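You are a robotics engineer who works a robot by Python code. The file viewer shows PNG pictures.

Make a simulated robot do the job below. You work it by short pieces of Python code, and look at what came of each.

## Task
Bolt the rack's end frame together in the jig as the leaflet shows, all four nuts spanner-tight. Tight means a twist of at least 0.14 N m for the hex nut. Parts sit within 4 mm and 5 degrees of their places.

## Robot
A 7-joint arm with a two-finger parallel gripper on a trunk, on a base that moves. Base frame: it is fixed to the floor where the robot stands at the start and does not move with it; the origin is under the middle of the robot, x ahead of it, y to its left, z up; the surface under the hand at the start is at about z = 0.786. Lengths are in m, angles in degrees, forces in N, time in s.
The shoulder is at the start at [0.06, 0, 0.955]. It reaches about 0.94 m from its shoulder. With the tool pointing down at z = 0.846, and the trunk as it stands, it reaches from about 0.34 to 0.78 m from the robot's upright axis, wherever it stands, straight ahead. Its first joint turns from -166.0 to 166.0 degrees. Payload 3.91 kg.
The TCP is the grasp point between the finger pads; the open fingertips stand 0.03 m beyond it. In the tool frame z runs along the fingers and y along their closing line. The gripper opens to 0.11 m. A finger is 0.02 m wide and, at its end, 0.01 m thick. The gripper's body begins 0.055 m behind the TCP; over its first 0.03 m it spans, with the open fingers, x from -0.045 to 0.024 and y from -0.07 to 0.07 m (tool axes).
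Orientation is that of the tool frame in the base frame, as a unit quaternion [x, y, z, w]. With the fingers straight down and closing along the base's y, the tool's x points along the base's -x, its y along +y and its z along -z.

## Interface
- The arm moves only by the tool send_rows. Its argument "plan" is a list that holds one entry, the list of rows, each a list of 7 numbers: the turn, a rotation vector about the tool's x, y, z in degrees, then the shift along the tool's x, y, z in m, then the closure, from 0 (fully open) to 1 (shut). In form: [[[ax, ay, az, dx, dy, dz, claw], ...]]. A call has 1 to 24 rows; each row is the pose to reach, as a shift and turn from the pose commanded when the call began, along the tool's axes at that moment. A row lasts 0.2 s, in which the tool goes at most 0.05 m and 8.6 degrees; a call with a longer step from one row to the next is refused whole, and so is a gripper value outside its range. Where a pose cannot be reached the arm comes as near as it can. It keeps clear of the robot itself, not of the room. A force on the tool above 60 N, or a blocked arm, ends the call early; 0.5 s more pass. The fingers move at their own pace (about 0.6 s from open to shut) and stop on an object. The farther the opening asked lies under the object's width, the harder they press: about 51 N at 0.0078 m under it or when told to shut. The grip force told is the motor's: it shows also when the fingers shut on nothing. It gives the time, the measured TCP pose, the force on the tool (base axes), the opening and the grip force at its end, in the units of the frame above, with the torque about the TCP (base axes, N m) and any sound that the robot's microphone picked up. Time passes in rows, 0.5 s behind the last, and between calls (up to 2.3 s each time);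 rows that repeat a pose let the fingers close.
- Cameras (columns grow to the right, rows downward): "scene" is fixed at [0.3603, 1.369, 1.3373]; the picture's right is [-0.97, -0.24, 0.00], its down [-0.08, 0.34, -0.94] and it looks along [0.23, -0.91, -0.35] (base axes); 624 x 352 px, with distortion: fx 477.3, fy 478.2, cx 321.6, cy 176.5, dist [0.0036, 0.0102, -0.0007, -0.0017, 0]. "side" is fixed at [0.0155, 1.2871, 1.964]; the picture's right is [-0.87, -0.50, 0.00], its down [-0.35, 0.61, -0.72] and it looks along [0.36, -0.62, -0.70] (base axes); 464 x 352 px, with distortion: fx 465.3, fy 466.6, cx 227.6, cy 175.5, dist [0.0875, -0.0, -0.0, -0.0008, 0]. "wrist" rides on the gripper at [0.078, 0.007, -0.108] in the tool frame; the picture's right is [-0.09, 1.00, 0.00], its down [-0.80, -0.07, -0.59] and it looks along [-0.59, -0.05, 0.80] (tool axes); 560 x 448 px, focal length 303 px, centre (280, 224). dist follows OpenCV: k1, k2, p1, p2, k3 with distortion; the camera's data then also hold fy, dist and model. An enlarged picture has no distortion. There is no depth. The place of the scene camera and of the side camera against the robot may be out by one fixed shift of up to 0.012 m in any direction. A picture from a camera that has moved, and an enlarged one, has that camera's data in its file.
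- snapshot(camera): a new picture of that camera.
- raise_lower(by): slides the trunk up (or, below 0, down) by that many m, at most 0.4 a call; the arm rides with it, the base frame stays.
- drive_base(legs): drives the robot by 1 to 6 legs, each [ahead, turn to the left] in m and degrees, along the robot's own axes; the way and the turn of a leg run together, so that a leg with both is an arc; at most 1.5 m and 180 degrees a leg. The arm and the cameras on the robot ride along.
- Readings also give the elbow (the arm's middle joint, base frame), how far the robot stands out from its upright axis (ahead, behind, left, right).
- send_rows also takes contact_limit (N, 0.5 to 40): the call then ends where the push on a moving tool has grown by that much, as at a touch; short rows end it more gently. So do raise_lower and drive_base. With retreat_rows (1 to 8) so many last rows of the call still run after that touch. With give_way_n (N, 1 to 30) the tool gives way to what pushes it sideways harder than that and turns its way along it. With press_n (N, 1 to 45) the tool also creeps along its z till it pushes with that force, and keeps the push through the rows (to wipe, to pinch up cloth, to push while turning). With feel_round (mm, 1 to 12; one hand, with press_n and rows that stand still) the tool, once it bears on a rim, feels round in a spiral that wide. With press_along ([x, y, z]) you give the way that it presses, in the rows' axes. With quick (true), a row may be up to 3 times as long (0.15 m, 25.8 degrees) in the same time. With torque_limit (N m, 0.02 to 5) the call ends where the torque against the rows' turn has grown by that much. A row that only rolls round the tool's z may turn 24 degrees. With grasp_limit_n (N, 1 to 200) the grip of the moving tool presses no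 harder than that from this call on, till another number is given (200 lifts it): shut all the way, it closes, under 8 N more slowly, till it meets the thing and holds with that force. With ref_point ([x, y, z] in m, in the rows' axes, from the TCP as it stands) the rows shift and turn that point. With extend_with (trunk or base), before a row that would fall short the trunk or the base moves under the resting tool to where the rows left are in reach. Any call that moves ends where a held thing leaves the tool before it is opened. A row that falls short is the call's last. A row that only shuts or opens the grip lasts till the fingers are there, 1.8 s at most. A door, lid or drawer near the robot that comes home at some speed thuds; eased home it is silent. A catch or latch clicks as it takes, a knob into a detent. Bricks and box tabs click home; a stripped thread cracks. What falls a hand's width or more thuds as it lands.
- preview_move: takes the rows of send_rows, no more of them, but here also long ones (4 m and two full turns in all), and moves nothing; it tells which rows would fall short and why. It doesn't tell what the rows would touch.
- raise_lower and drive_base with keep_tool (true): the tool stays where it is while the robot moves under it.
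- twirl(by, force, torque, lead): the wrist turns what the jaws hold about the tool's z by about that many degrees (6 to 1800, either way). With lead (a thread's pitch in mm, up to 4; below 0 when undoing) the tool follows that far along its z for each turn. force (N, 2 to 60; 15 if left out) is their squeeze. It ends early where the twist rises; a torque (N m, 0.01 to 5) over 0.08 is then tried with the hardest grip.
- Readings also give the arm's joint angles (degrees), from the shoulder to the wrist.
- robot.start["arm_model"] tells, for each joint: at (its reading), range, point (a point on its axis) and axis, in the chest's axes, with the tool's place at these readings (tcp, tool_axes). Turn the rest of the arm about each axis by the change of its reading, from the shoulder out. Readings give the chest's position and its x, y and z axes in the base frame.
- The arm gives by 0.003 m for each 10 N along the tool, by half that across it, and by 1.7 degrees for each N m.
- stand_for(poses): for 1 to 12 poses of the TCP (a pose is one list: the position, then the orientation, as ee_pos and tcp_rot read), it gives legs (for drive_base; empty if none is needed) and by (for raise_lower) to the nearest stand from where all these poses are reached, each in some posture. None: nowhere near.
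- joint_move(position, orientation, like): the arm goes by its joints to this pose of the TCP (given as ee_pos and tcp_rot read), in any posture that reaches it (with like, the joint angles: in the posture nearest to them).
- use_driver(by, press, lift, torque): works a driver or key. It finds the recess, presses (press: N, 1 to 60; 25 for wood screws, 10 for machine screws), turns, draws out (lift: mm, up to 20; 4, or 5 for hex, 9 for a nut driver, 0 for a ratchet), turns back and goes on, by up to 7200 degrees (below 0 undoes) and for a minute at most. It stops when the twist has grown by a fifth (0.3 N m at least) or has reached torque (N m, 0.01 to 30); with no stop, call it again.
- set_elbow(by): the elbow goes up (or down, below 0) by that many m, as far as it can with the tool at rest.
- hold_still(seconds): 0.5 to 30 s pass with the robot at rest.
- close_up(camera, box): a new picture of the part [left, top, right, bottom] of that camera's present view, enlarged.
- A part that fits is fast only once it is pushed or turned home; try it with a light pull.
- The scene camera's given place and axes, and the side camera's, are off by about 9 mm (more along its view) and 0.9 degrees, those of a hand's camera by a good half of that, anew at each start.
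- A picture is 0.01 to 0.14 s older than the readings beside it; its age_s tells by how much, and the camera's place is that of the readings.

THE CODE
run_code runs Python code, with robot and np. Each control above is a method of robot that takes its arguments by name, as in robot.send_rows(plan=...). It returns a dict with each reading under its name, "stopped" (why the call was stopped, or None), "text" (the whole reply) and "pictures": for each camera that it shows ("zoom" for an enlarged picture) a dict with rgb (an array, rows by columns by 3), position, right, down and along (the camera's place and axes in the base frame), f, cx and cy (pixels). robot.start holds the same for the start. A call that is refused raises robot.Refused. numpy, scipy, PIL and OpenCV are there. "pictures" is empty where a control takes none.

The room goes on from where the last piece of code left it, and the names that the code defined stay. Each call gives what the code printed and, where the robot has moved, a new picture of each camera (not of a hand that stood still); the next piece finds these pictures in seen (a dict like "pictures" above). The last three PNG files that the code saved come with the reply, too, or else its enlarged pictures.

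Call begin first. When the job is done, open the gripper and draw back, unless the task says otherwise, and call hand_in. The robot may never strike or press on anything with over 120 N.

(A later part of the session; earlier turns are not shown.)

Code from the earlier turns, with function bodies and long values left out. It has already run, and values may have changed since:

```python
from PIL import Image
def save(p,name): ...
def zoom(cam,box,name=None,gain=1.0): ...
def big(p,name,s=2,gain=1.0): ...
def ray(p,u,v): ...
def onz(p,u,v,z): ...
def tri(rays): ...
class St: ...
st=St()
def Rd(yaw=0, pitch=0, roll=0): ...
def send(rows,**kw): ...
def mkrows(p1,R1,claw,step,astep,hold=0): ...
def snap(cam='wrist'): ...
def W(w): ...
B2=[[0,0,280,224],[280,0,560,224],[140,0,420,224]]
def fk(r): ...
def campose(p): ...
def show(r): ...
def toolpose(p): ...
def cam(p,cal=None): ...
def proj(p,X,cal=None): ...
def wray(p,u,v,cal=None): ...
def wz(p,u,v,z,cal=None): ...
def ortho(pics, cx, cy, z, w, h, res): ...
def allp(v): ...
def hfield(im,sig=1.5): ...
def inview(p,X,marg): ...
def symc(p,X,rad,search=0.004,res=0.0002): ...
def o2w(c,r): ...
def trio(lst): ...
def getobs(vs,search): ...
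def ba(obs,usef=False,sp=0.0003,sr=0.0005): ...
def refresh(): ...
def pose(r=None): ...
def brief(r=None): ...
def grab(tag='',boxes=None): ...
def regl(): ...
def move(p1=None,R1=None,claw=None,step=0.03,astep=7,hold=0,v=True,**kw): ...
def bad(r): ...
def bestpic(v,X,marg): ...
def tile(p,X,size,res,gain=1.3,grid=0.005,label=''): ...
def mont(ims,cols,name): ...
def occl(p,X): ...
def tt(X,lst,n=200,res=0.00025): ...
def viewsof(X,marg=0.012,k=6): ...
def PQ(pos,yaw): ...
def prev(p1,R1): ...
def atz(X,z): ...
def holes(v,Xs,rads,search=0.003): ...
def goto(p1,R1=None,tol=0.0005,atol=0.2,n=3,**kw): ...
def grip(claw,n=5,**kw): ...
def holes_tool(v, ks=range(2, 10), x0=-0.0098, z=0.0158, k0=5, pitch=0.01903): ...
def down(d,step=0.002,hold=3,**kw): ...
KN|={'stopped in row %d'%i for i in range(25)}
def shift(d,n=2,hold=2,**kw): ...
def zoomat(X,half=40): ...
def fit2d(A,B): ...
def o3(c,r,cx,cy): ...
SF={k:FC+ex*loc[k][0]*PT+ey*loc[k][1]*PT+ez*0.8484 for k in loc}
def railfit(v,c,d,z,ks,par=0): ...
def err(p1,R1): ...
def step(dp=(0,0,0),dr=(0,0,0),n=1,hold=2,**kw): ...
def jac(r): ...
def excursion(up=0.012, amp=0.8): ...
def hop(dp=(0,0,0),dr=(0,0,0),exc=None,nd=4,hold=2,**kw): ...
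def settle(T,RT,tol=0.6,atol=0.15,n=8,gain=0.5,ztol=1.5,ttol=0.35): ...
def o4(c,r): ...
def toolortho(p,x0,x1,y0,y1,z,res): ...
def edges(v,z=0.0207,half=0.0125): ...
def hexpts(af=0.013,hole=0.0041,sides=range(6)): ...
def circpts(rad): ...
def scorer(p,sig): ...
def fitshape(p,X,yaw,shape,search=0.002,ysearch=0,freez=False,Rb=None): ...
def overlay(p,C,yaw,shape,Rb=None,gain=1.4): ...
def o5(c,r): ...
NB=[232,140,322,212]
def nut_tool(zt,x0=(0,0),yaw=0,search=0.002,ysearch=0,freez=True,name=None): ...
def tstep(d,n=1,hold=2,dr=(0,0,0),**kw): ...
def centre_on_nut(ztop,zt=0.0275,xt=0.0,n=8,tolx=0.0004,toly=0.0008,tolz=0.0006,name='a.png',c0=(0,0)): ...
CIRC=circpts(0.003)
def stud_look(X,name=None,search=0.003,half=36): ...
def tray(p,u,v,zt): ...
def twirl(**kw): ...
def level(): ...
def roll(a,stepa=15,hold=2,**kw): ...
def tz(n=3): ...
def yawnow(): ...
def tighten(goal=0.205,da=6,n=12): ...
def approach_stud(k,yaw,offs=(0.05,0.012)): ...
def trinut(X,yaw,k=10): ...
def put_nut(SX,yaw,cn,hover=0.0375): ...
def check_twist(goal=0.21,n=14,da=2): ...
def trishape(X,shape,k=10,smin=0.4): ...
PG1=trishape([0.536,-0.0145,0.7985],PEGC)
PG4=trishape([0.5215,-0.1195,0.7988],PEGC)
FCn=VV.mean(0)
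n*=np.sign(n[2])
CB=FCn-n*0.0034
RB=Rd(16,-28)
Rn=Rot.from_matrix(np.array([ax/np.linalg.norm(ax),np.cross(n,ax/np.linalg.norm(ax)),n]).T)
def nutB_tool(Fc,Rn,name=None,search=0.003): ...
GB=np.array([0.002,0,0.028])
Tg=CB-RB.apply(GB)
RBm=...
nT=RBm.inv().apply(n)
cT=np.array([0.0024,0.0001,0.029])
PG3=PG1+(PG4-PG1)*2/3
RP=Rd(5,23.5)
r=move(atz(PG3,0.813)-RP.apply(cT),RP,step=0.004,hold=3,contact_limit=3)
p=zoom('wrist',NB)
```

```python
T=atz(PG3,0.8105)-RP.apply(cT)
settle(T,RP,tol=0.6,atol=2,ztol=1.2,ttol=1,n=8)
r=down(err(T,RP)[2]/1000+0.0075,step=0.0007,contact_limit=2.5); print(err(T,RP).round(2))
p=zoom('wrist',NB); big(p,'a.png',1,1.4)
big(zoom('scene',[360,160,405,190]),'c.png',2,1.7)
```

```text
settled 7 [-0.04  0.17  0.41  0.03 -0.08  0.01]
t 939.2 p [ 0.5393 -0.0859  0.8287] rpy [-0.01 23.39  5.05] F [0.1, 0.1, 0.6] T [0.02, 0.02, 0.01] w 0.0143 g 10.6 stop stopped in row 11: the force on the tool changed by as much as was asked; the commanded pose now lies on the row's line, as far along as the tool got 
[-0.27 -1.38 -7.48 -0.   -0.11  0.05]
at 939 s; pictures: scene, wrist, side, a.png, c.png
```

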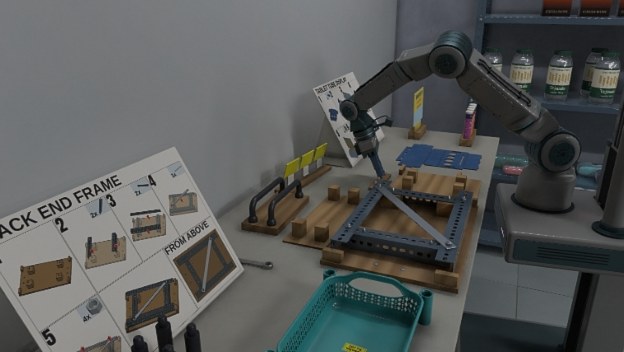

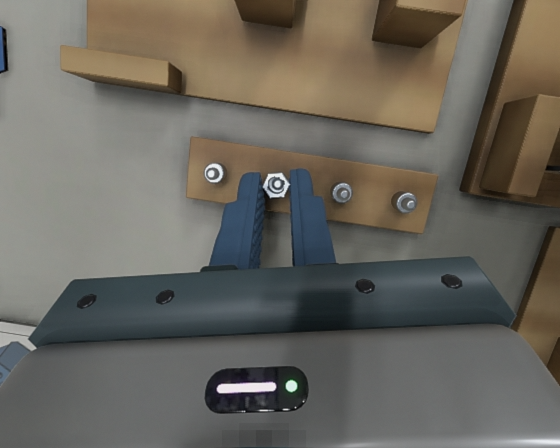

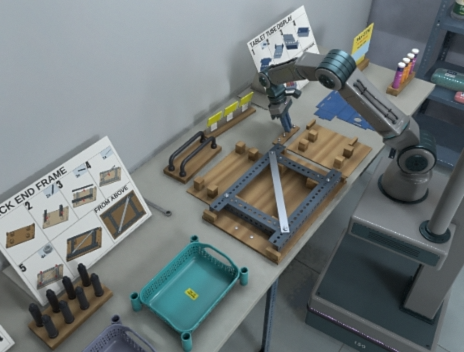

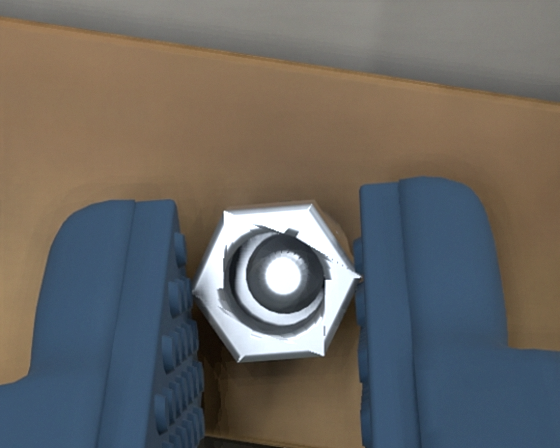

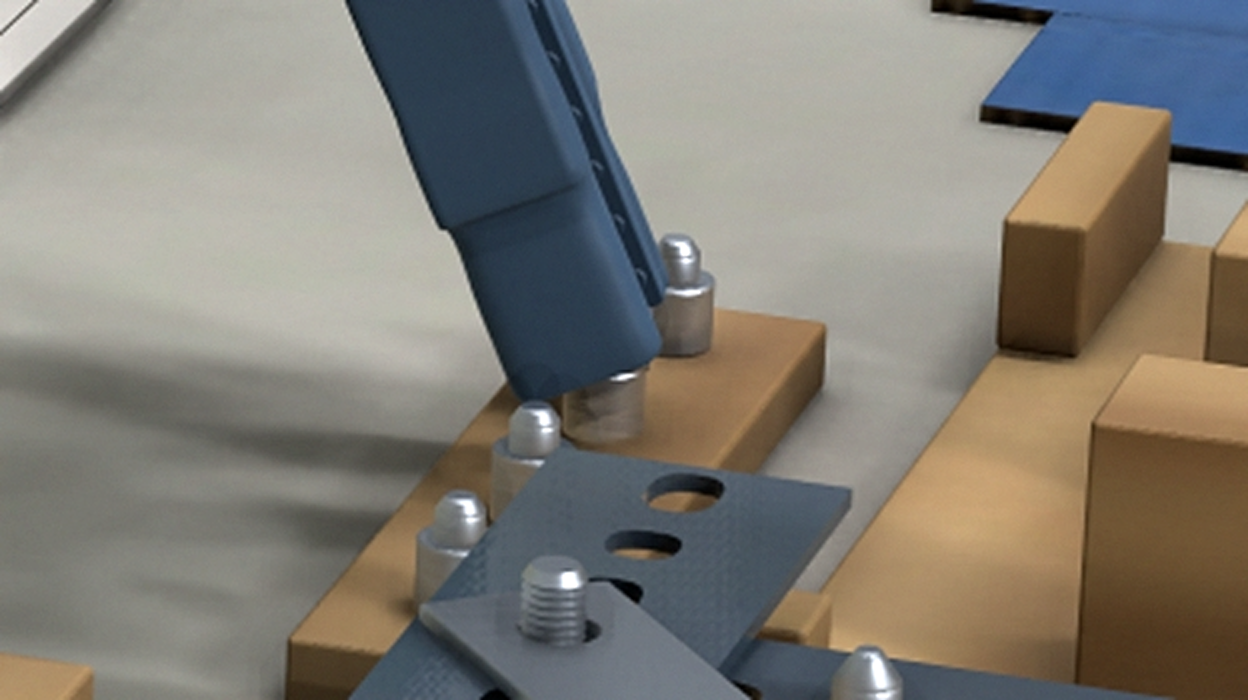

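```python
grip(W(0.023),7)
shift([0,0,0.04],n=8,hold=1)
RT=Rd(-25)
move(atz(PG3,0.87),RT,step=0.01,astep=5,hold=1)
move(atz(PG3,0.845),RT,step=0.006,hold=2,contact_limit=3)
c,C,y,p=nut_tool(pose()[0][2]-0.8053,ysearch=18,freez=False,search=0.003,name='a.png')
big(zoom('scene',[360,160,405,190]),'c.png',1,1.7)
```

```text
t 941.0 p [ 0.5385 -0.0859  0.8291] rpy [ 0.07 23.37  5.17] F [-0.2, -0.4, 0.0] T [0.04, -0.02, -0.01] w 0.0231 g 0.2 stop None {'mean force': [0.05, 0.0, -0.09]}
t 942.9 p [ 0.5404 -0.085   0.8694] rpy [ 0.03 23.26  5.15] F [-0.2, -0.8, 0.7] T [-0.01, 0.02, 0.01] w 0.0231 g 0.1 stop None 
t 944.8 p [ 0.525  -0.0858  0.8708] rpy [ -0.12   0.15 -24.87] F [-1.0, 0.1, 0.4] T [-0.01, -0.03, -0.01] w 0.0231 g 0.0 stop None 
t 946.4 p [ 0.5257 -0.0858  0.8449] rpy [ -0.02  -0.03 -24.99] F [0.3, 0.2, -0.5] T [0.01, -0.01, -0.01] w 0.0231 g 0.1 stop None {'mean force': [0.21, 0.19, 0.04]}
nut in tool [-0.96  0.16 39.65] turn 0.8 score 0.71 world [ 0.5267 -0.0861  0.8053]
at 946 s; pictures: scene, wrist, side, a.png, c.png
```

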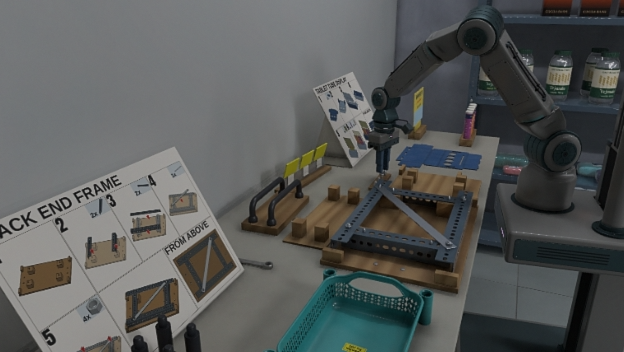

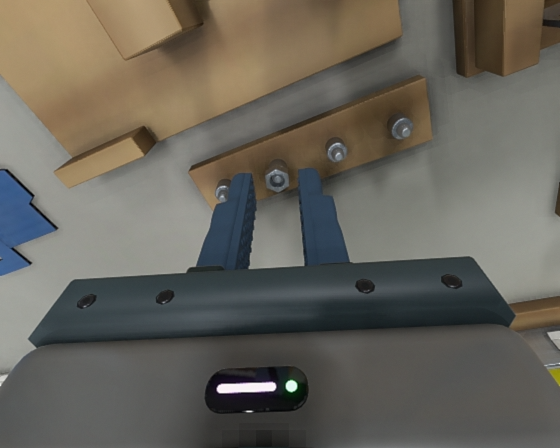

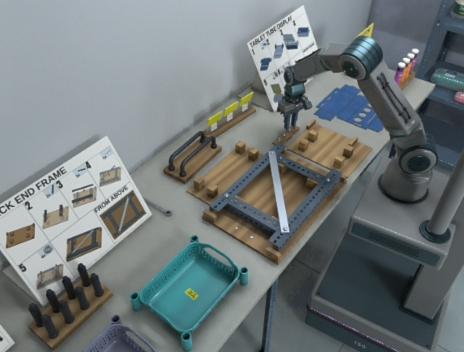

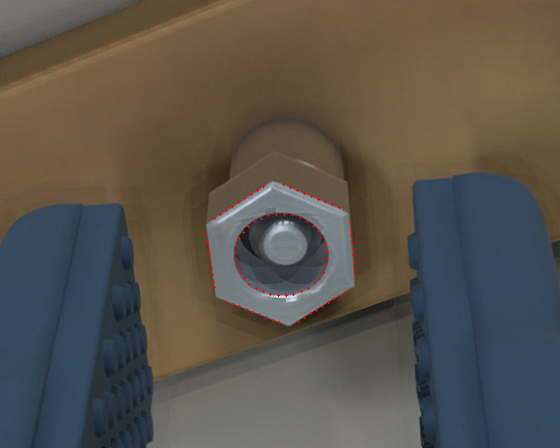

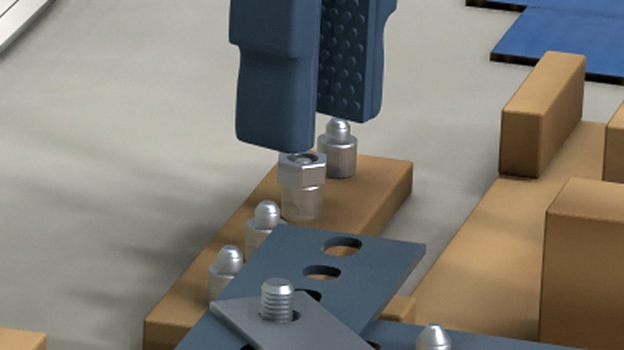

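```python
c=centre_on_nut(0.8053,zt=0.0268,n=10); brief()
ok=False
if c is not None:
    r=grip(1.0,8,grasp_limit_n=25)
    if 0.011<r['gripper_width']<0.0135:
        tstep([0,0,-0.012],n=6,hold=1)
        r=tstep([0,0,-0.07],n=5,hold=2); brief()
        cn,C,y,p=nut_tool(c[2],freez=False,name='b.png'); ok=r['gripper_width']>0.011
if ok:
    move(atz(SF['FR']+[0,0.02,0],0.925),Rd(85),step=0.025)
    SX=approach_stud('FR',85); print(SX,SF['FR'])
```

```text
nut in tool [-0.96  0.16 39.65] turn 0.7 score 0.71 world [ 0.5267 -0.0861  0.8053]
nut in tool [ 0.22  0.81 25.67] turn 0.4 score 0.69 world [ 0.5258 -0.0864  0.8053]
nut in tool [-0.95 -0.05 27.6 ] turn 0.2 score 0.7 world [ 0.5264 -0.0861  0.8053]
nut in tool [ 0.54 -0.03 27.37] turn 0.3 score 0.69 world [ 0.5267 -0.086   0.8053]
nut in tool [-0.45 -0.89 27.95] turn 0.0 score 0.69 world [ 0.5274 -0.0851  0.8053]
nut in tool [-0.42  0.46 26.53] turn 0.6 score 0.7 world [ 0.5273 -0.0866  0.8053]
nut in tool [-0.38  0.45 26.54] turn 0.4 score 0.7 world [ 0.5273 -0.0866  0.8053]
t 952.2 p [ 0.5267 -0.0868  0.8318] rpy [ -0.02  -0.1  -25.17] F [0.0, 0.7, 0.0] T [-0.01, 0.0, -0.03] w 0.0231 g 0.1 stop None {'mean force': [-0.3, -0.32, 0.28]}
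t 954.6 p [ 0.5269 -0.0866  0.8317] rpy [ -0.04  -0.1  -25.17] F [-0.8, -0.2, -0.1] T [0.0, 0.02, -0.01] w 0.0123 g 25.3 stop None {'mean force': [-0.15, 0.08, 0.3]}
t 957.6 p [ 0.5261 -0.0872  0.9142] rpy [ -0.03   0.05 -25.2 ] F [-0.7, 1.0, -0.5] T [0.01, -0.01, 0.01] w 0.0123 g 24.9 stop None {'mean force': [0.02, -0.49, 0.52]}
nut in tool [-0.22  0.05 26.54] turn -0.9 score 0.49 world [ 0.5263 -0.0873  0.8877]
t 961.3 p [0.5078 0.1341 0.9247] rpy [ 0.03  0.   84.85] F [0.4, 0.2, -0.3] T [0.0, -0.02, -0.01] w 0.0123 g 24.9 stop None 
t 962.6 p [0.5113 0.1639 0.8997] rpy [ 0.11 -0.03 85.24] F [-0.4, 0.0, 0.5] T [-0.02, -0.03, -0.02] w 0.0123 g 25.3 stop None {'mean force': [-0.1, 0.52, -0.47]}
stud [0.508  0.1138 0.8485] in tool [50.31 -0.97 51.2 ] 0.71
t 963.9 p [0.509  0.1249 0.8915] rpy [ 0.09 -0.06 85.25] F [0.8, 0.3, 0.7] T [0.03, -0.03, -0.02] w 0.0123 g 24.6 stop None {'mean force': [-0.1, -0.49, -0.2]}
stud [0.5084 0.1134 0.8485] in tool [11.53 -0.44 42.96] 0.51
(array([0.5083, 0.114 , 0.8472]), [0.0002019725983329582, 0.00020197259833307433]) [-29.9, 22.3, -17.7, 109.1, 8.7, 49.9, -77.4]
[0.5082 0.1136 0.8485] [0.507  0.113  0.8484]
at 964 s; pictures: scene, wrist, side, b.png, a.png
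```

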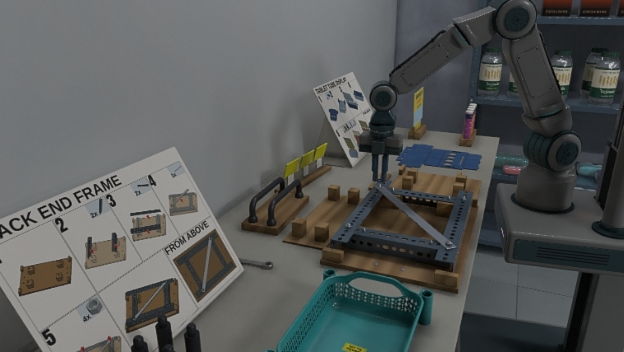

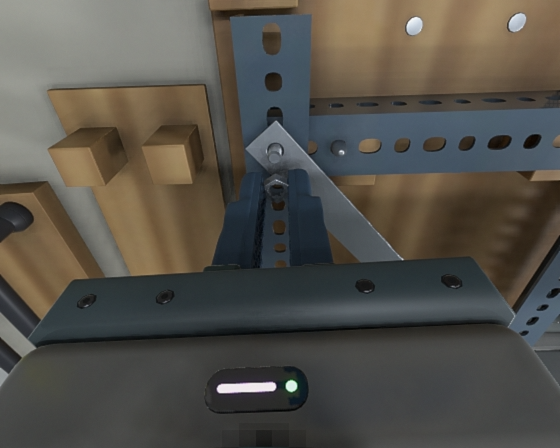

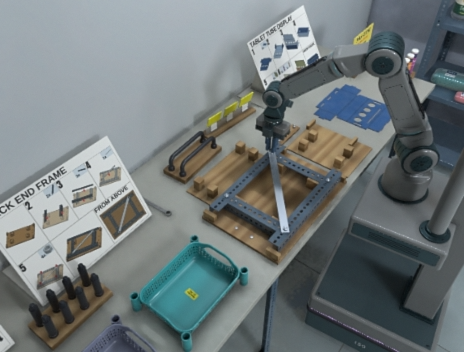

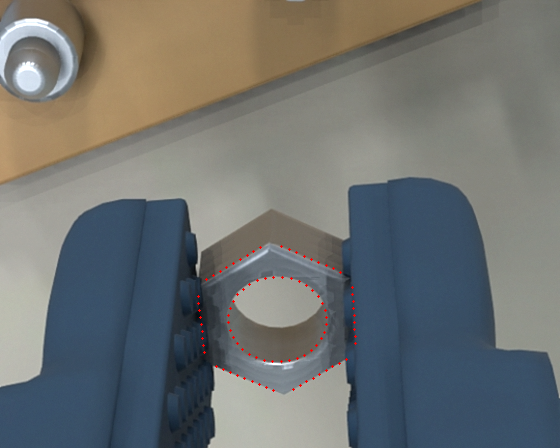

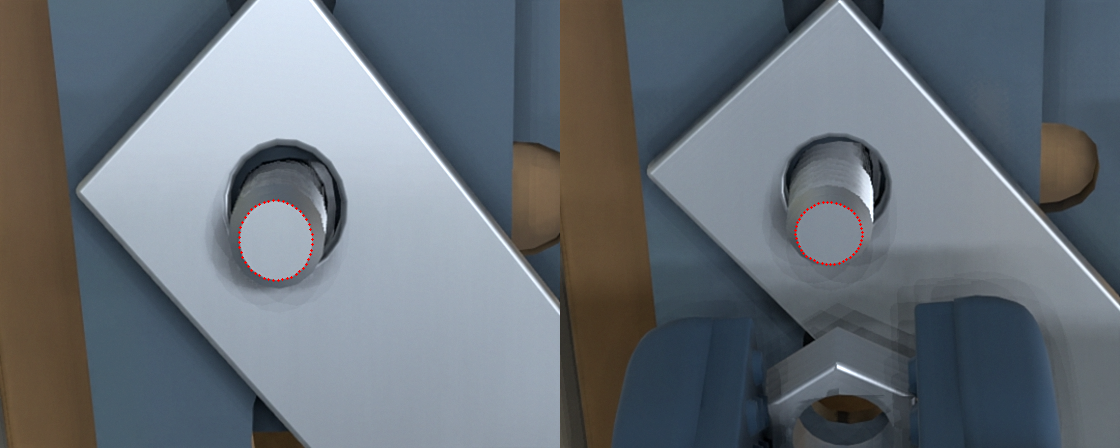

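```python
T,RT=put_nut(SX,85,cn)
big(zoom('scene',[362,168,402,195]),'c.png',2,1.7)
```

```text
t 965.3 p [0.5062 0.1132 0.8868] rpy [-0.47 -0.14 84.79] F [0.0, 0.7, -0.2] T [0.0, 0.01, 0.02] w 0.0123 g 25.0 stop None {'mean force': [-0.37, 0.17, 0.09]}
settled 11 [-0.74  0.43 -0.15 -0.03  0.05  0.19]
t 977.6 p [0.5074 0.1133 0.8762] rpy [ 0.16  0.04 85.18] F [-1.4, 1.5, -1.2] T [0.0, 0.03, 0.01] w 0.0123 g 25.0 stop None {'mean force': [-1.32, 0.5, -1.35]}
[-0.84 -0.07 -9.77 -0.02  0.16  0.18]
at 978 s; pictures: scene, wrist, side, a.png, b.png, c.png
```

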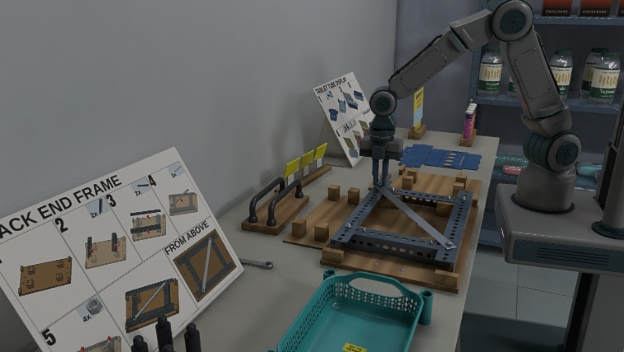

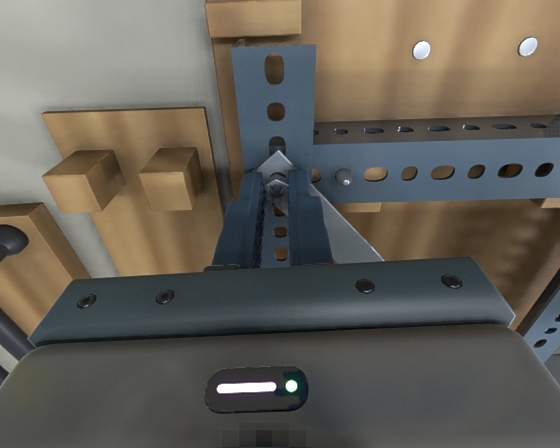

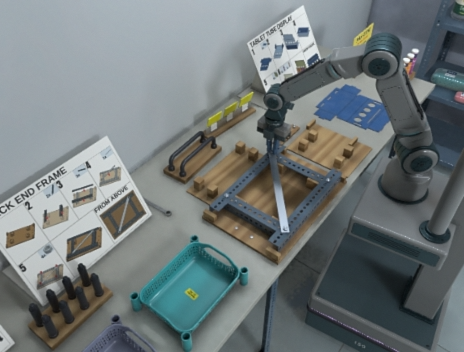

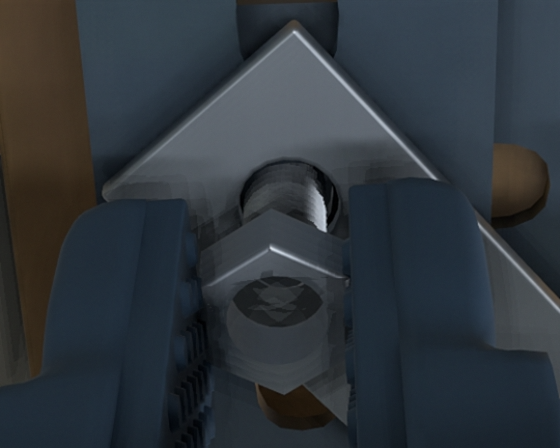

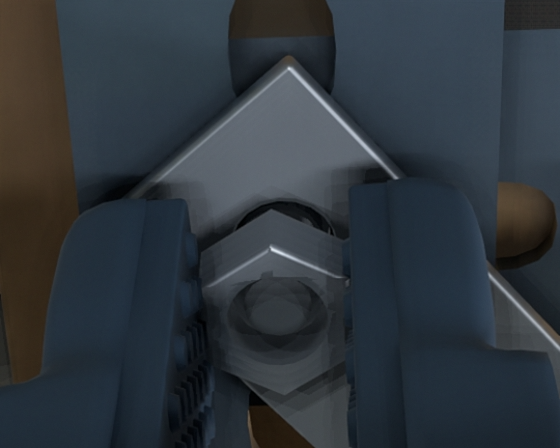

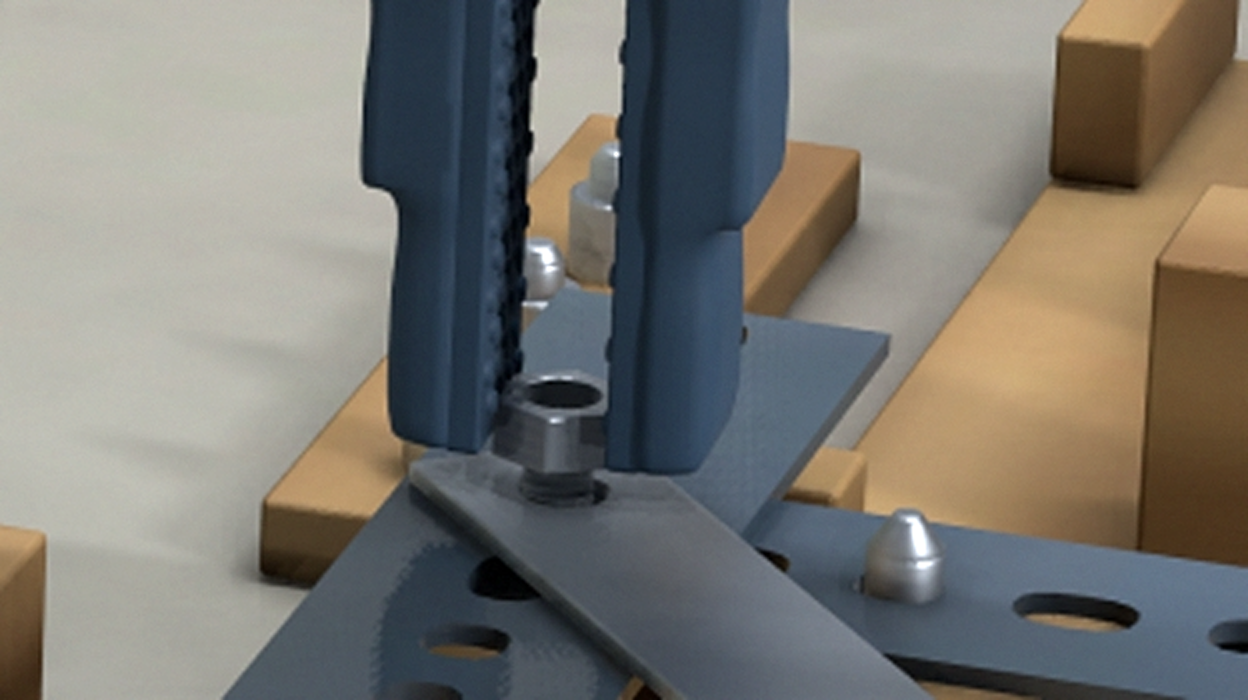

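```python
grip(W(0.021),6)
send([[0,0,0,0,0,0,st.claw]],grasp_limit_n=200)
c,C,y,p=nut_tool(0.0266,ysearch=6,freez=False,name='a.png')
big(zoom('scene',[362,168,402,195]),'b.png',1,1.7)
if np.hypot(c[0],c[1])<0.0012:
    tstep([c[0]*0.5,c[1]*0.5,-0.0006]); brief()
    r=twirl(by=1080,force=15,lead=1.25)
    c,C,y,p=nut_tool(0.0275,ysearch=30,freez=False,name='a.png')
    big(zoom('scene',[362,168,402,195]),'c.png',2,1.7)
```

```text
t 979.2 p [0.5078 0.1121 0.8772] rpy [ 0.05  0.04 85.31] F [-0.1, -0.1, 0.3] T [0.0, 0.0, -0.01] w 0.0212 g 0.0 stop None {'mean force': [-0.29, 0.21, -0.27]}
nut in tool [-0.69  0.47 26.6 ] turn -0.9 score 0.54 world [0.5074 0.1128 0.8506]
t 980.2 p [0.5071 0.1142 0.8781] rpy [ 0.12  0.11 85.31] F [0.4, 0.7, 0.3] T [-0.02, 0.02, 0.01] w 0.0212 g 0.1 stop None {'mean force': [-0.17, 0.41, -0.46]}

t 1036.2 p [0.5079 0.1134 0.8729] rpy [  0.48  -0.11 -95.2 ] F [-0.4, 0.2, -0.6] T [0.01, 0.03, 0.02] w 0.0213 g 0.0 stop None {'mean force': [0.07, 0.0, 0.34], 'fingers rolled': 1080.0, 'strokes': 7}
[-43.0, 26.2, -35.5, 110.9, 19.7, 48.6, 92.5]
nut in tool [-0.08  0.07 27.5 ] turn -0.8 score 0.58 world [0.5082 0.1132 0.8454]
at 1036 s; pictures: scene, wrist, side, b.png, a.png, c.png
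```

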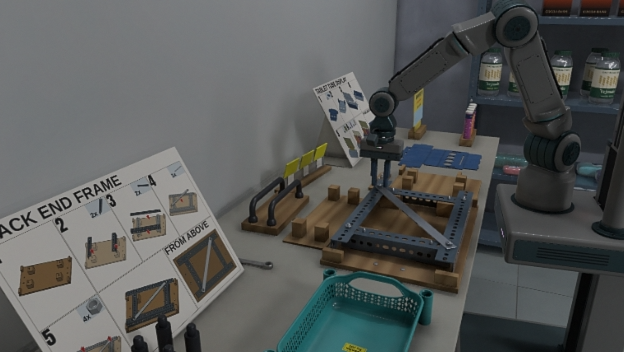

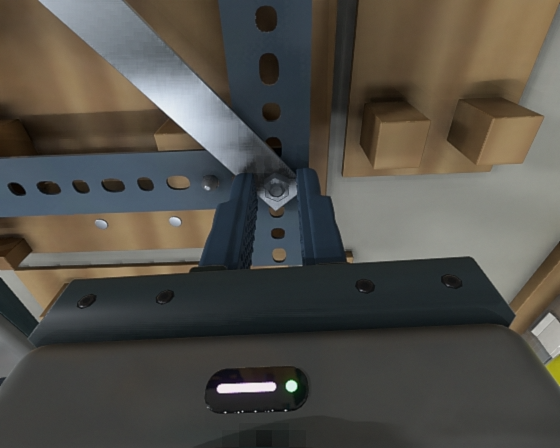

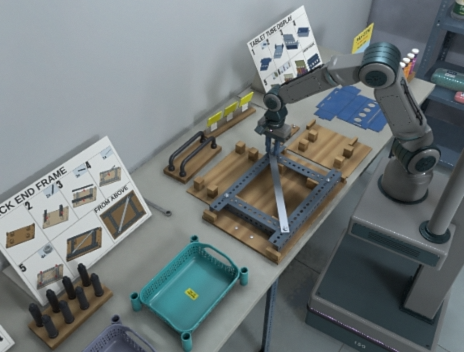

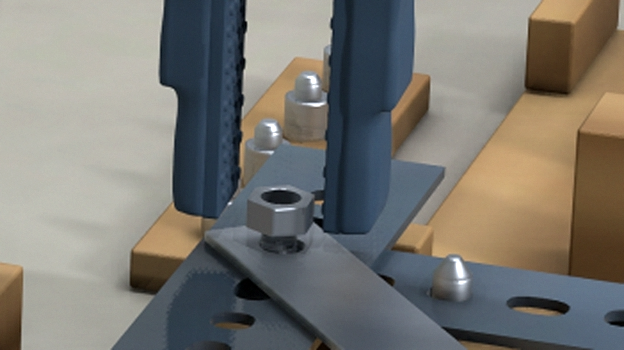

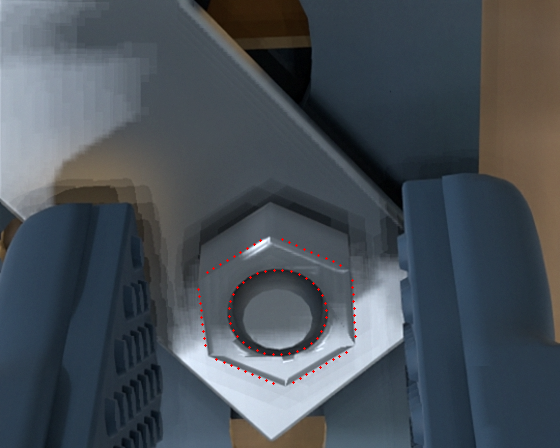

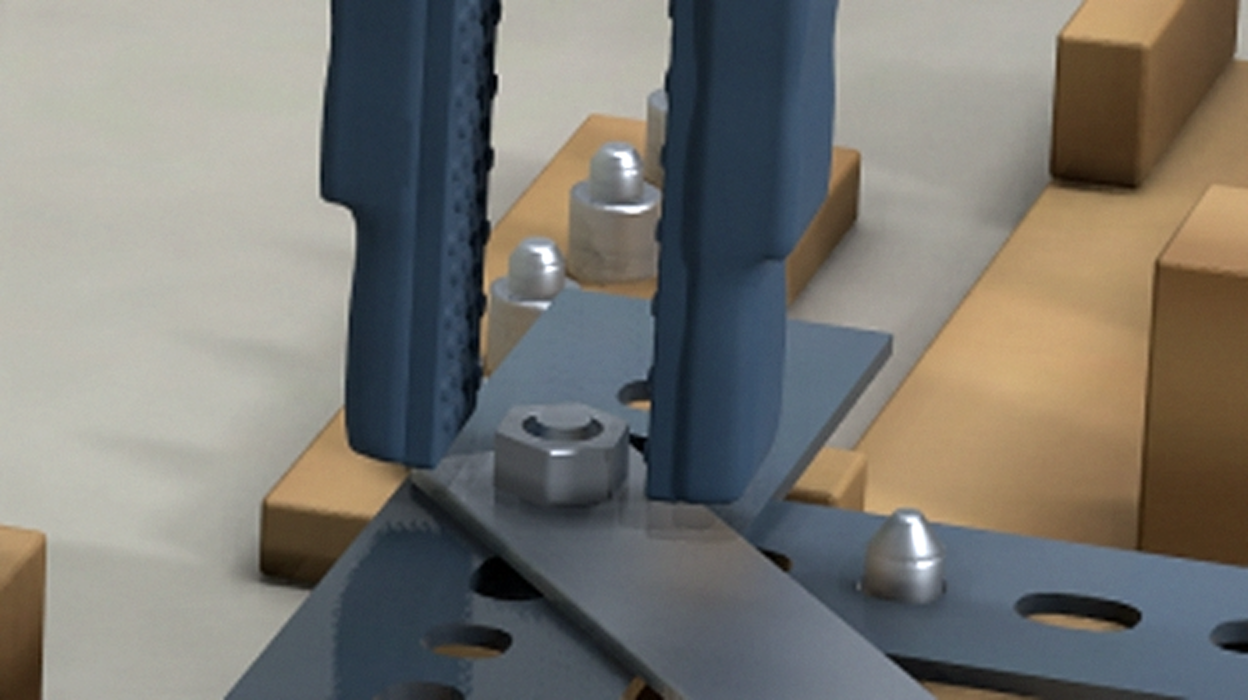

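```python
r=twirl(by=900,force=20,lead=1.25)
c,C,y,p=nut_tool(0.0275,ysearch=30,freez=False,name='a.png')
if abs(y)>2:
    grip(W(0.025),2); a=-y if -y<0 else -y-60
    roll(a); c,C,y,p=nut_tool(0.0275,ysearch=12,freez=False,name='a.png'); brief()
print(st.r['joint angles'])
big(zoom('scene',[362,168,402,195]),'c.png',2,1.7)
```

```text
t 1099.0 p [0.5067 0.1118 0.8734] rpy [  0.49   0.15 -95.65] F [-0.5, -1.0, 0.9] T [0.03, -0.02, 0.02] w 0.0206 g 0.1 stop None {'mean force': [-0.31, -0.2, -0.03], 'fingers rolled': 900.0, 'strokes': 9}
[-36.3, 24.5, -27.2, 111.1, 15.0, 47.3, 96.6]
nut in tool [ 1.99 -0.85 27.5 ] turn -26.7 score 0.49 world [0.5063 0.1139 0.8459]
t 1099.8 p [0.5067 0.1118 0.8733] rpy [  0.49   0.14 -95.65] F [1.3, -0.2, 0.8] T [-0.02, 0.0, 0.0] w 0.0247 g 0.1 stop None {'mean force': [-0.18, -0.27, 0.04]}
nut in tool [ 1.66  0.56 27.5 ] turn -1.2 score 0.46 world [0.5089 0.1132 0.8445]
t 1100.9 p [0.509  0.1114 0.872 ] rpy [  0.61   0.05 -61.99] F [-0.2, -0.6, -0.3] T [-0.01, 0.02, 0.0] w 0.0247 g 0.0 stop None {'mean force': [0.1, -0.12, -0.19]}
[-29.8, 23.4, -19.4, 111.3, 10.7, 46.5, 66.6]
at 1101 s; pictures: scene, wrist, side, a.png, c.png
```

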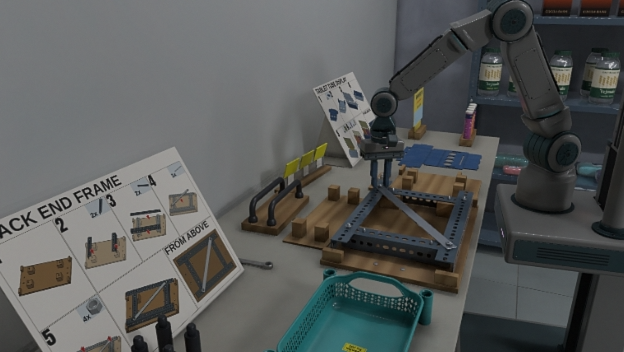

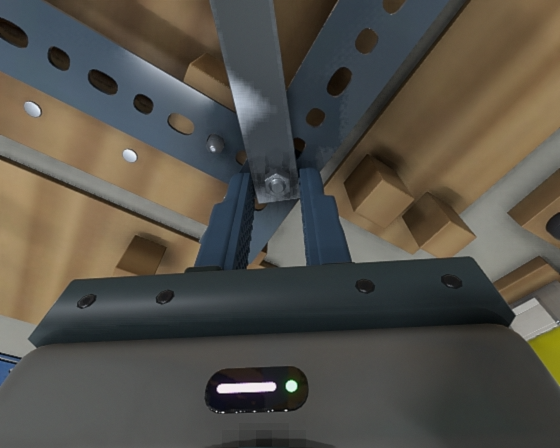

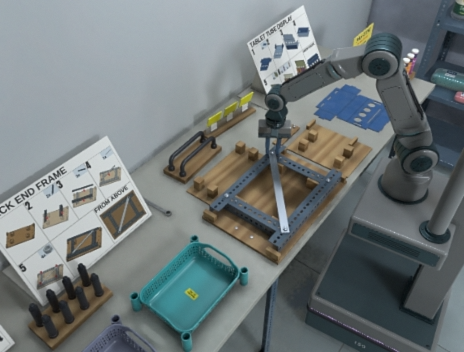

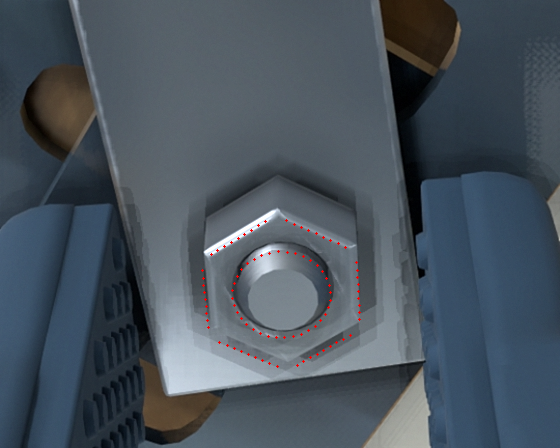

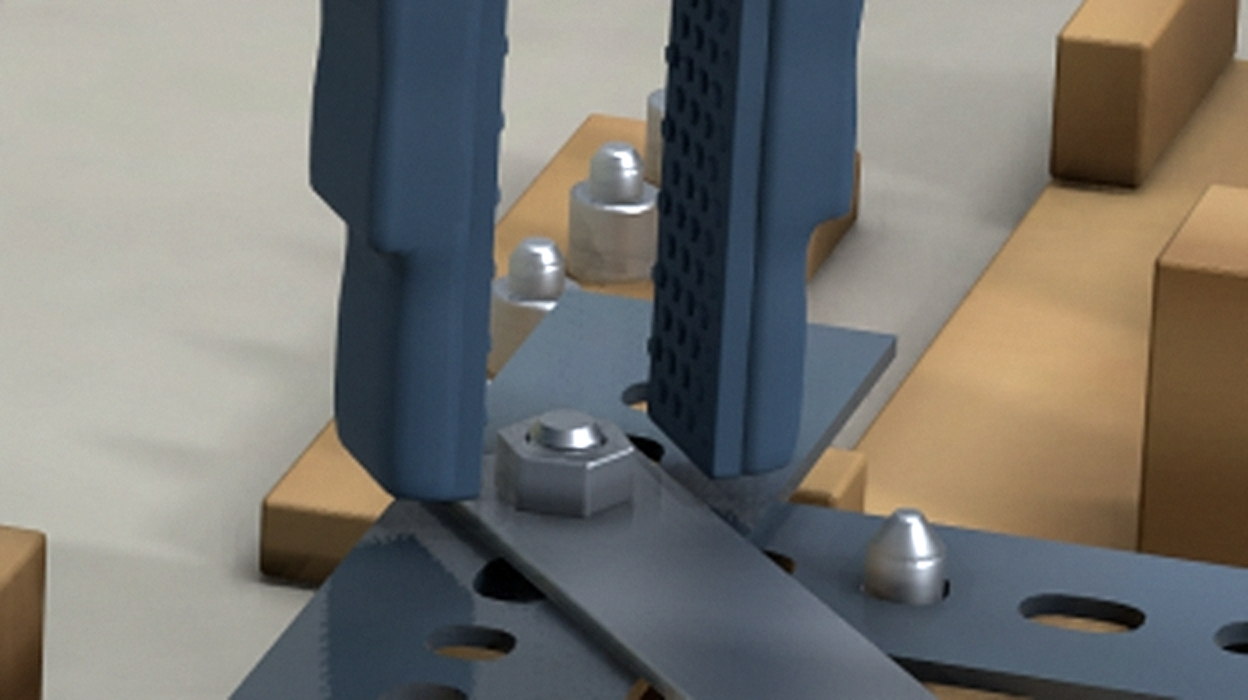

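```python
tstep([0.0022,0.0004,0]); level()
c=centre_on_nut(0.8446,zt=0.0274,tolx=0.0007,toly=0.0005,tolz=0.0006,n=10); brief()
if c is not None:
    check_twist(goal=0.245,n=30,da=3)
    c,C,y,p=nut_tool(0.0275,ysearch=12,freez=False,name='b.png'); print(st.r['joint angles'])
```

```text
t 1102.3 p [0.5064 0.1143 0.8731] rpy [  0.1    0.15 -62.18] F [-0.1, 0.6, -0.5] T [0.01, -0.05, 0.02] w 0.0247 g 0.0 stop None {'mean force': [-0.05, 0.08, -0.11]}
nut in tool [ 0.18  0.03 28.48] turn -3.2 score 0.51 world [0.5063 0.1145 0.8446]
nut in tool [-0.11 -0.04 27.9 ] turn -2.2 score 0.52 world [0.5074 0.1125 0.8446]
t 1103.1 p [0.5074 0.1125 0.8725] rpy [  0.05   0.15 -62.13] F [-0.3, -0.2, 0.3] T [-0.05, -0.04, 0.03] w 0.0247 g 0.1 stop None {'mean force': [0.03, 0.12, -0.26]}
t 1104.5 p [0.5073 0.1125 0.8725] rpy [  0.09   0.21 -62.24] F [-0.3, -0.9, 0.3] T [0.07, 0.0, -0.06] w 0.0118 g 51.0 stop None {'mean force': [-0.31, -0.4, 0.15]}
0 2.7 0.2 0.11 [-0.03 -0.57  0.05] 0.0118 None {}
1 5.6 0.22 0.07 [-2.6  -1.02  0.38] 0.0118 None {}
2 8.6 0.19 0.08 [-0.13 -1.21  0.07] 0.0118 None {}
3 11.6 0.25 0.17 [ 0.18 -0.22  0.04] 0.0118 None {}
4 14.4 0.2 0.14 [-0.07 -0.71  0.44] 0.0118 None {}
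5 17.7 0.25 0.13 [ 0.43 -2.58  0.05] 0.0118 None {}
6 20.7 0.23 0.16 [-1.62 -2.7   0.89] 0.0118 None {}
7 23.7 0.22 0.19 [-2.6  -2.75  0.27] 0.0118 None {}
8 26.7 0.26 0.16 [-0.25 -1.08  0.29] 0.0118 None {}
9 29.3 0.19 0.2 [ 0.63 -2.32 -0.18] 0.0118 None {}
10 32.3 0.28 0.16 [-0.01 -1.36  0.11] 0.0118 None {}
11 35.3 0.28 0.24 [ 0.95 -3.22 -0.21] 0.0118 None {}
nut in tool [-0.03  0.17 27.5 ] turn 0.7 score 0.51 world [0.5066 0.1137 0.8446]
[-36.7, 24.8, -27.4, 110.9, 14.7, 47.7, 99.1]
at 1120 s; pictures: scene, wrist, side, a.png, b.png
```

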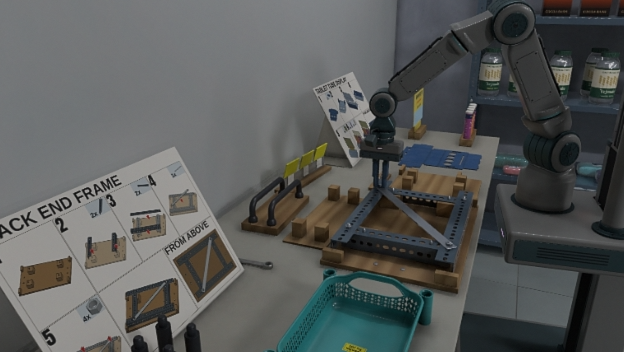

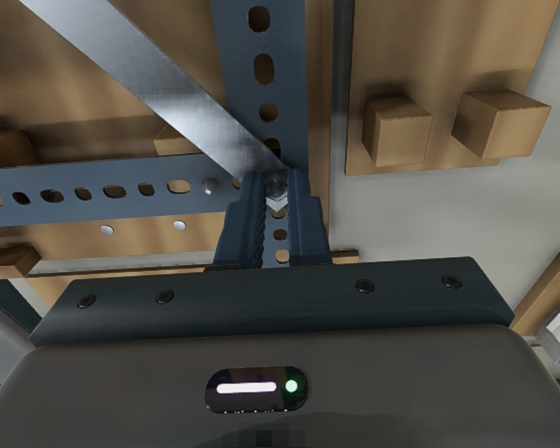

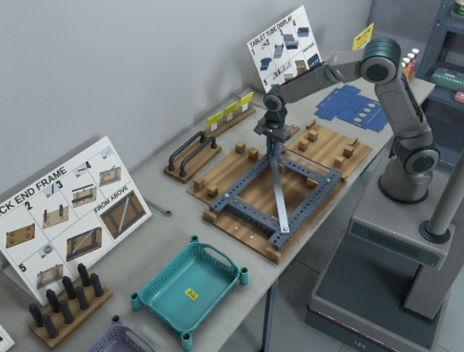

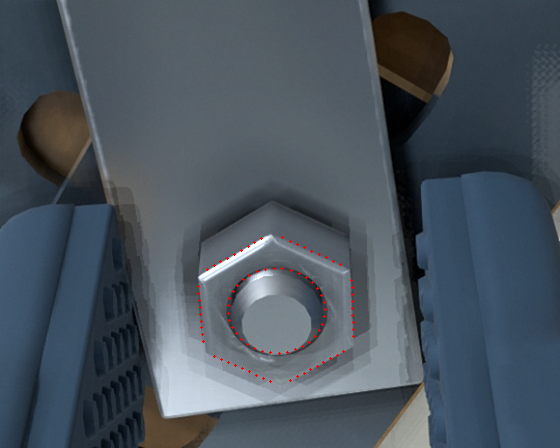

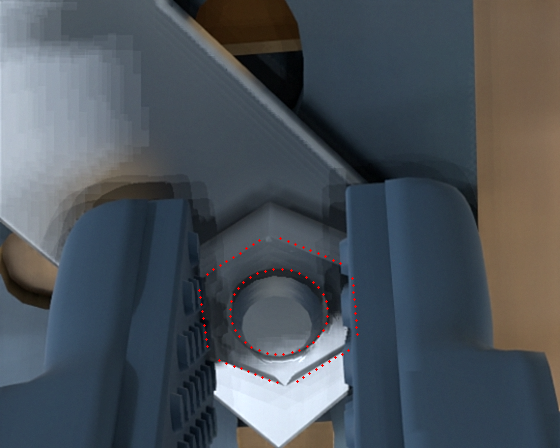

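```python
y0=yawnow()
for i in range(12):
    r=roll(2,stepa=1,hold=0); t1=r['ft_torque'][2]; t,f=tz(1)
    print(i,round(y0-yawnow(),1),t1,t[2],f,r['gripper_width'],r['stopped'],{k:v for k,v in r.items() if k not in KN})
    if (t1+t[2])/2>0.28 or bad(r) or r['gripper_width']>0.0128: break
grip(W(0.025),3)
c,C,y,p=nut_tool(0.0275,ysearch=12,freez=False,name='b.png')
tstep([0,0,-0.06],n=5,hold=1); brief()
big(zoom('scene',[362,168,402,195]),'c.png',2,1.7)
```

```text
0 2.2 0.3 0.16 [ 0.47 -3.37  0.54] 0.0118 None {}
1 4.5 0.27 0.19 [-2.72 -3.65  0.36] 0.0118 None {}
2 6.1 0.23 0.14 [-0.5 -0.8  0.3] 0.0118 None {}
3 8.3 0.3 0.16 [-0.21 -3.17 -0.17] 0.0118 None {}
4 10.1 0.31 0.17 [ 0.12 -1.36  0.15] 0.0118 None {}
5 12.2 0.31 0.19 [ 0.07 -0.78  0.44] 0.0118 None {}
6 14.2 0.35 0.18 [-1.06 -0.6   0.17] 0.0118 None {}
7 16.4 0.33 0.16 [-0.57 -1.14 -3.16] 0.0118 None {}
8 18.3 0.33 0.22 [-0.92 -0.98  0.22] 0.0118 None {}
9 20.5 0.33 0.2 [ 0.   -2.44 -0.51] 0.0118 None {}
10 22.4 0.38 0.21 [-0.56 -1.04  0.05] 0.0118 None {}
t 1135.2 p [0.5059 0.1157 0.8713] rpy [   0.06   -0.13 -119.98] F [1.0, 0.2, 0.3] T [-0.04, 0.0, -0.01] w 0.0247 g 0.1 stop None {'mean force': [0.16, -0.11, -0.18]}
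nut in tool [-1.04  0.65 27.5 ] turn 0.5 score 0.56 world [0.506  0.1144 0.8438]
t 1136.7 p [0.505  0.1137 0.9325] rpy [   0.01   -0.01 -119.92] F [-0.3, -0.5, 0.6] T [0.04, -0.02, 0.0] w 0.0247 g 0.0 stop None
at 1137 s; pictures: scene, wrist, side, b.png, c.png
```

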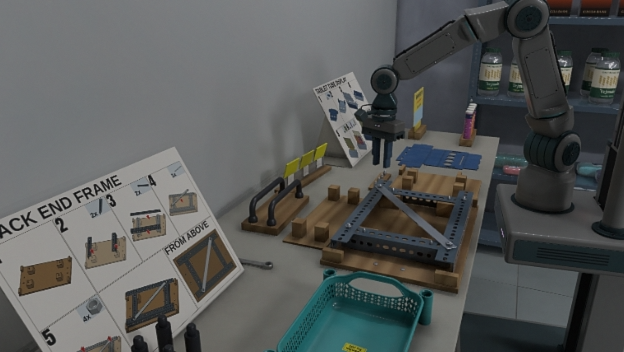

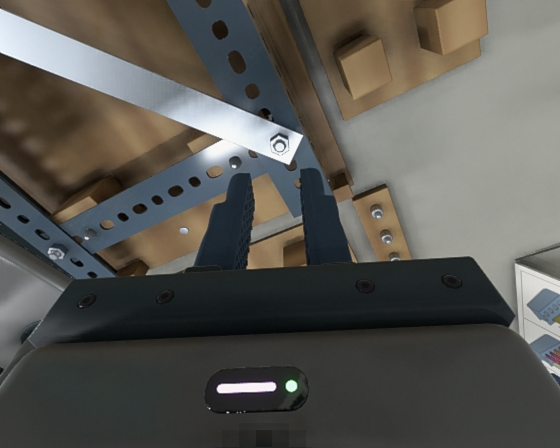

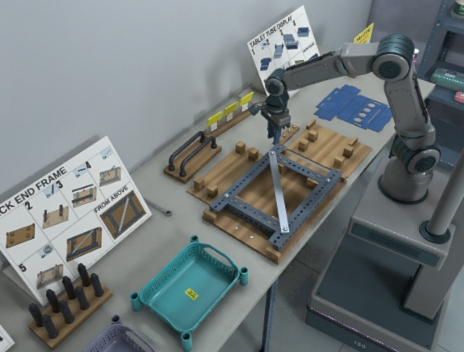

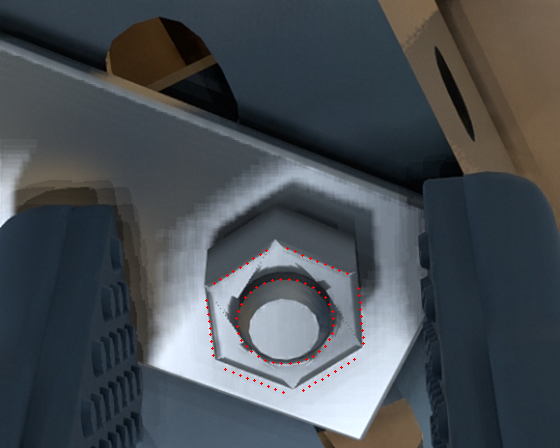

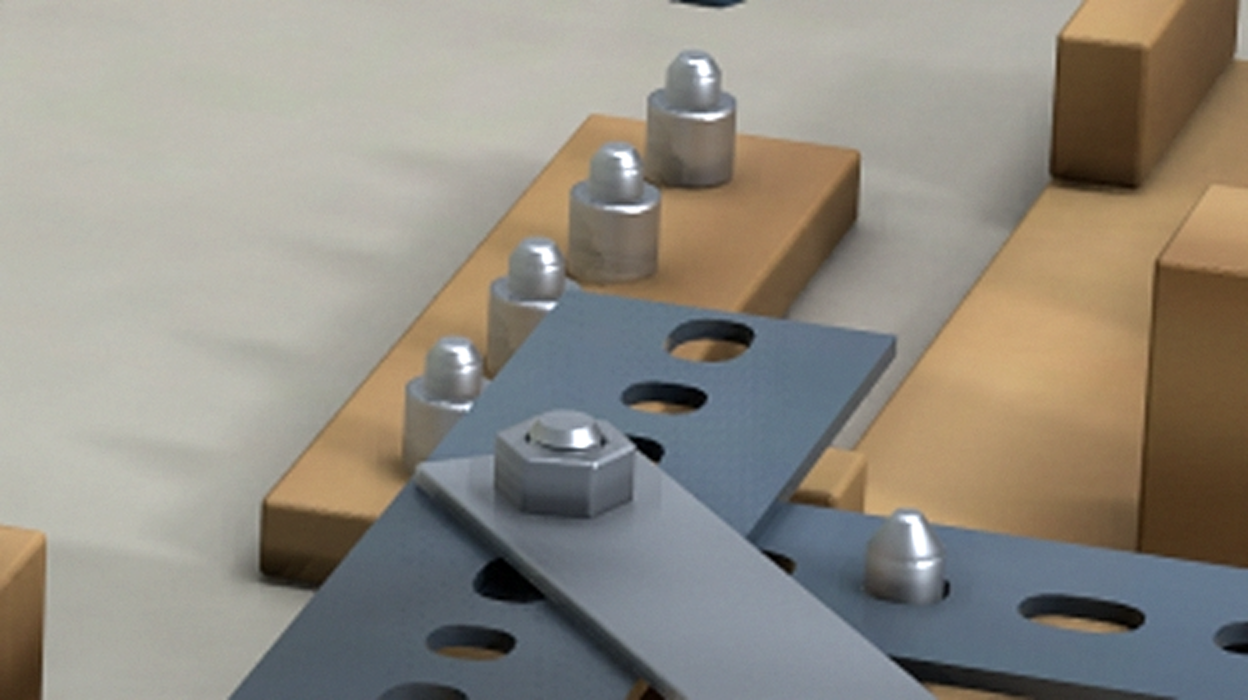

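```python
send([[0,0,0,0,0,0,0]]*4,grasp_limit_n=200)
fv=[]
for pos,yaw in [([0.41,0.14,1.02],82),([0.43,0.32,1.02],82),([0.44,0.46,1.02],82)]:
    move(pos,Rd(yaw),hold=3); v=grab('final',B2); fv.append(v)
ims=[ortho(allp(v),0.412,0.26,0.8355,0.50,0.36,0.0004) for v in fv]
M=ims[0].copy()
ycol=0.26+(M.shape[1]/2-np.arange(M.shape[1]))*0.0004
M[:,ycol>0.265]=ims[1][:,ycol>0.265] 
M[:,ycol>0.165]=ims[1][:,ycol>0.165]; 
m=(ims[2].sum(2)>0)&(ycol>0.37)[None,:]; M[m]=ims[2][m]
m=(M.sum(2)==0); M[m]=ims[0][m]
Image.fromarray(np.clip(M*1.2,0,255).astype(np.uint8)).save('a.png')
for k in SF:
    X=atz(SF[k],0.8475); Cs=[]
    for v in fv:
        p=bestpic(v,X,0.01)
        if p is not None and not occl(p,X):
            C,y,s=fitshape(p,X,0,CIRC,0.003); Cs.append(((C-X)[:2]*1000).round(1))
    print(k,Cs)
```

```text
t 1142.0 p [0.445  0.1309 0.9878] rpy [ -0.13   0.12 138.63] F [-0.8, 0.1, -0.3] T [0.01, -0.01, 0.0] w 0.1101 g 0.0 stop None {'out of reach, approached as far as the arm can': 'row 16 (row 16: joint 6, 7 at its end (1 is at the shoulder); short by 0.007 m and 9.0 degrees)'}
t 1142.2 p [0.4452 0.1309 0.9876] rpy [ -0.11   0.08 138.62] F [-0.4, 0.1, 0.8] T [-0.02, -0.01, -0.04] w 0.1101 g 0.0 stop None {'out of reach, approached as far as the arm can': 'row 1 (row 1: joint 6, 7 at its end (1 is at the shoulder); short by 0.021 m and 6.0 degrees)'}
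t 1142.9 p [0.4447 0.131  0.9875] rpy [ -0.11   0.04 138.62] F [0.4, -0.2, 0.5] T [-0.05, 0.03, -0.03] w 0.1101 g 0.1 stop None {'out of reach, approached as far as the arm can': 'row 1 (row 1: joint 6, 7 at its end (1 is at the shoulder); short by 0.028 m and 5.0 degrees)'}
FR [array([0.8, 1.8]), array([1. , 1.9]), array([1. , 1.9])]
NR []
FL [array([-1.8, -5.6]), array([1.5, 4.5]), array([-2.3, -5.8])]
NL []
at 1143 s; pictures: scene, wrist, side, a.png
```

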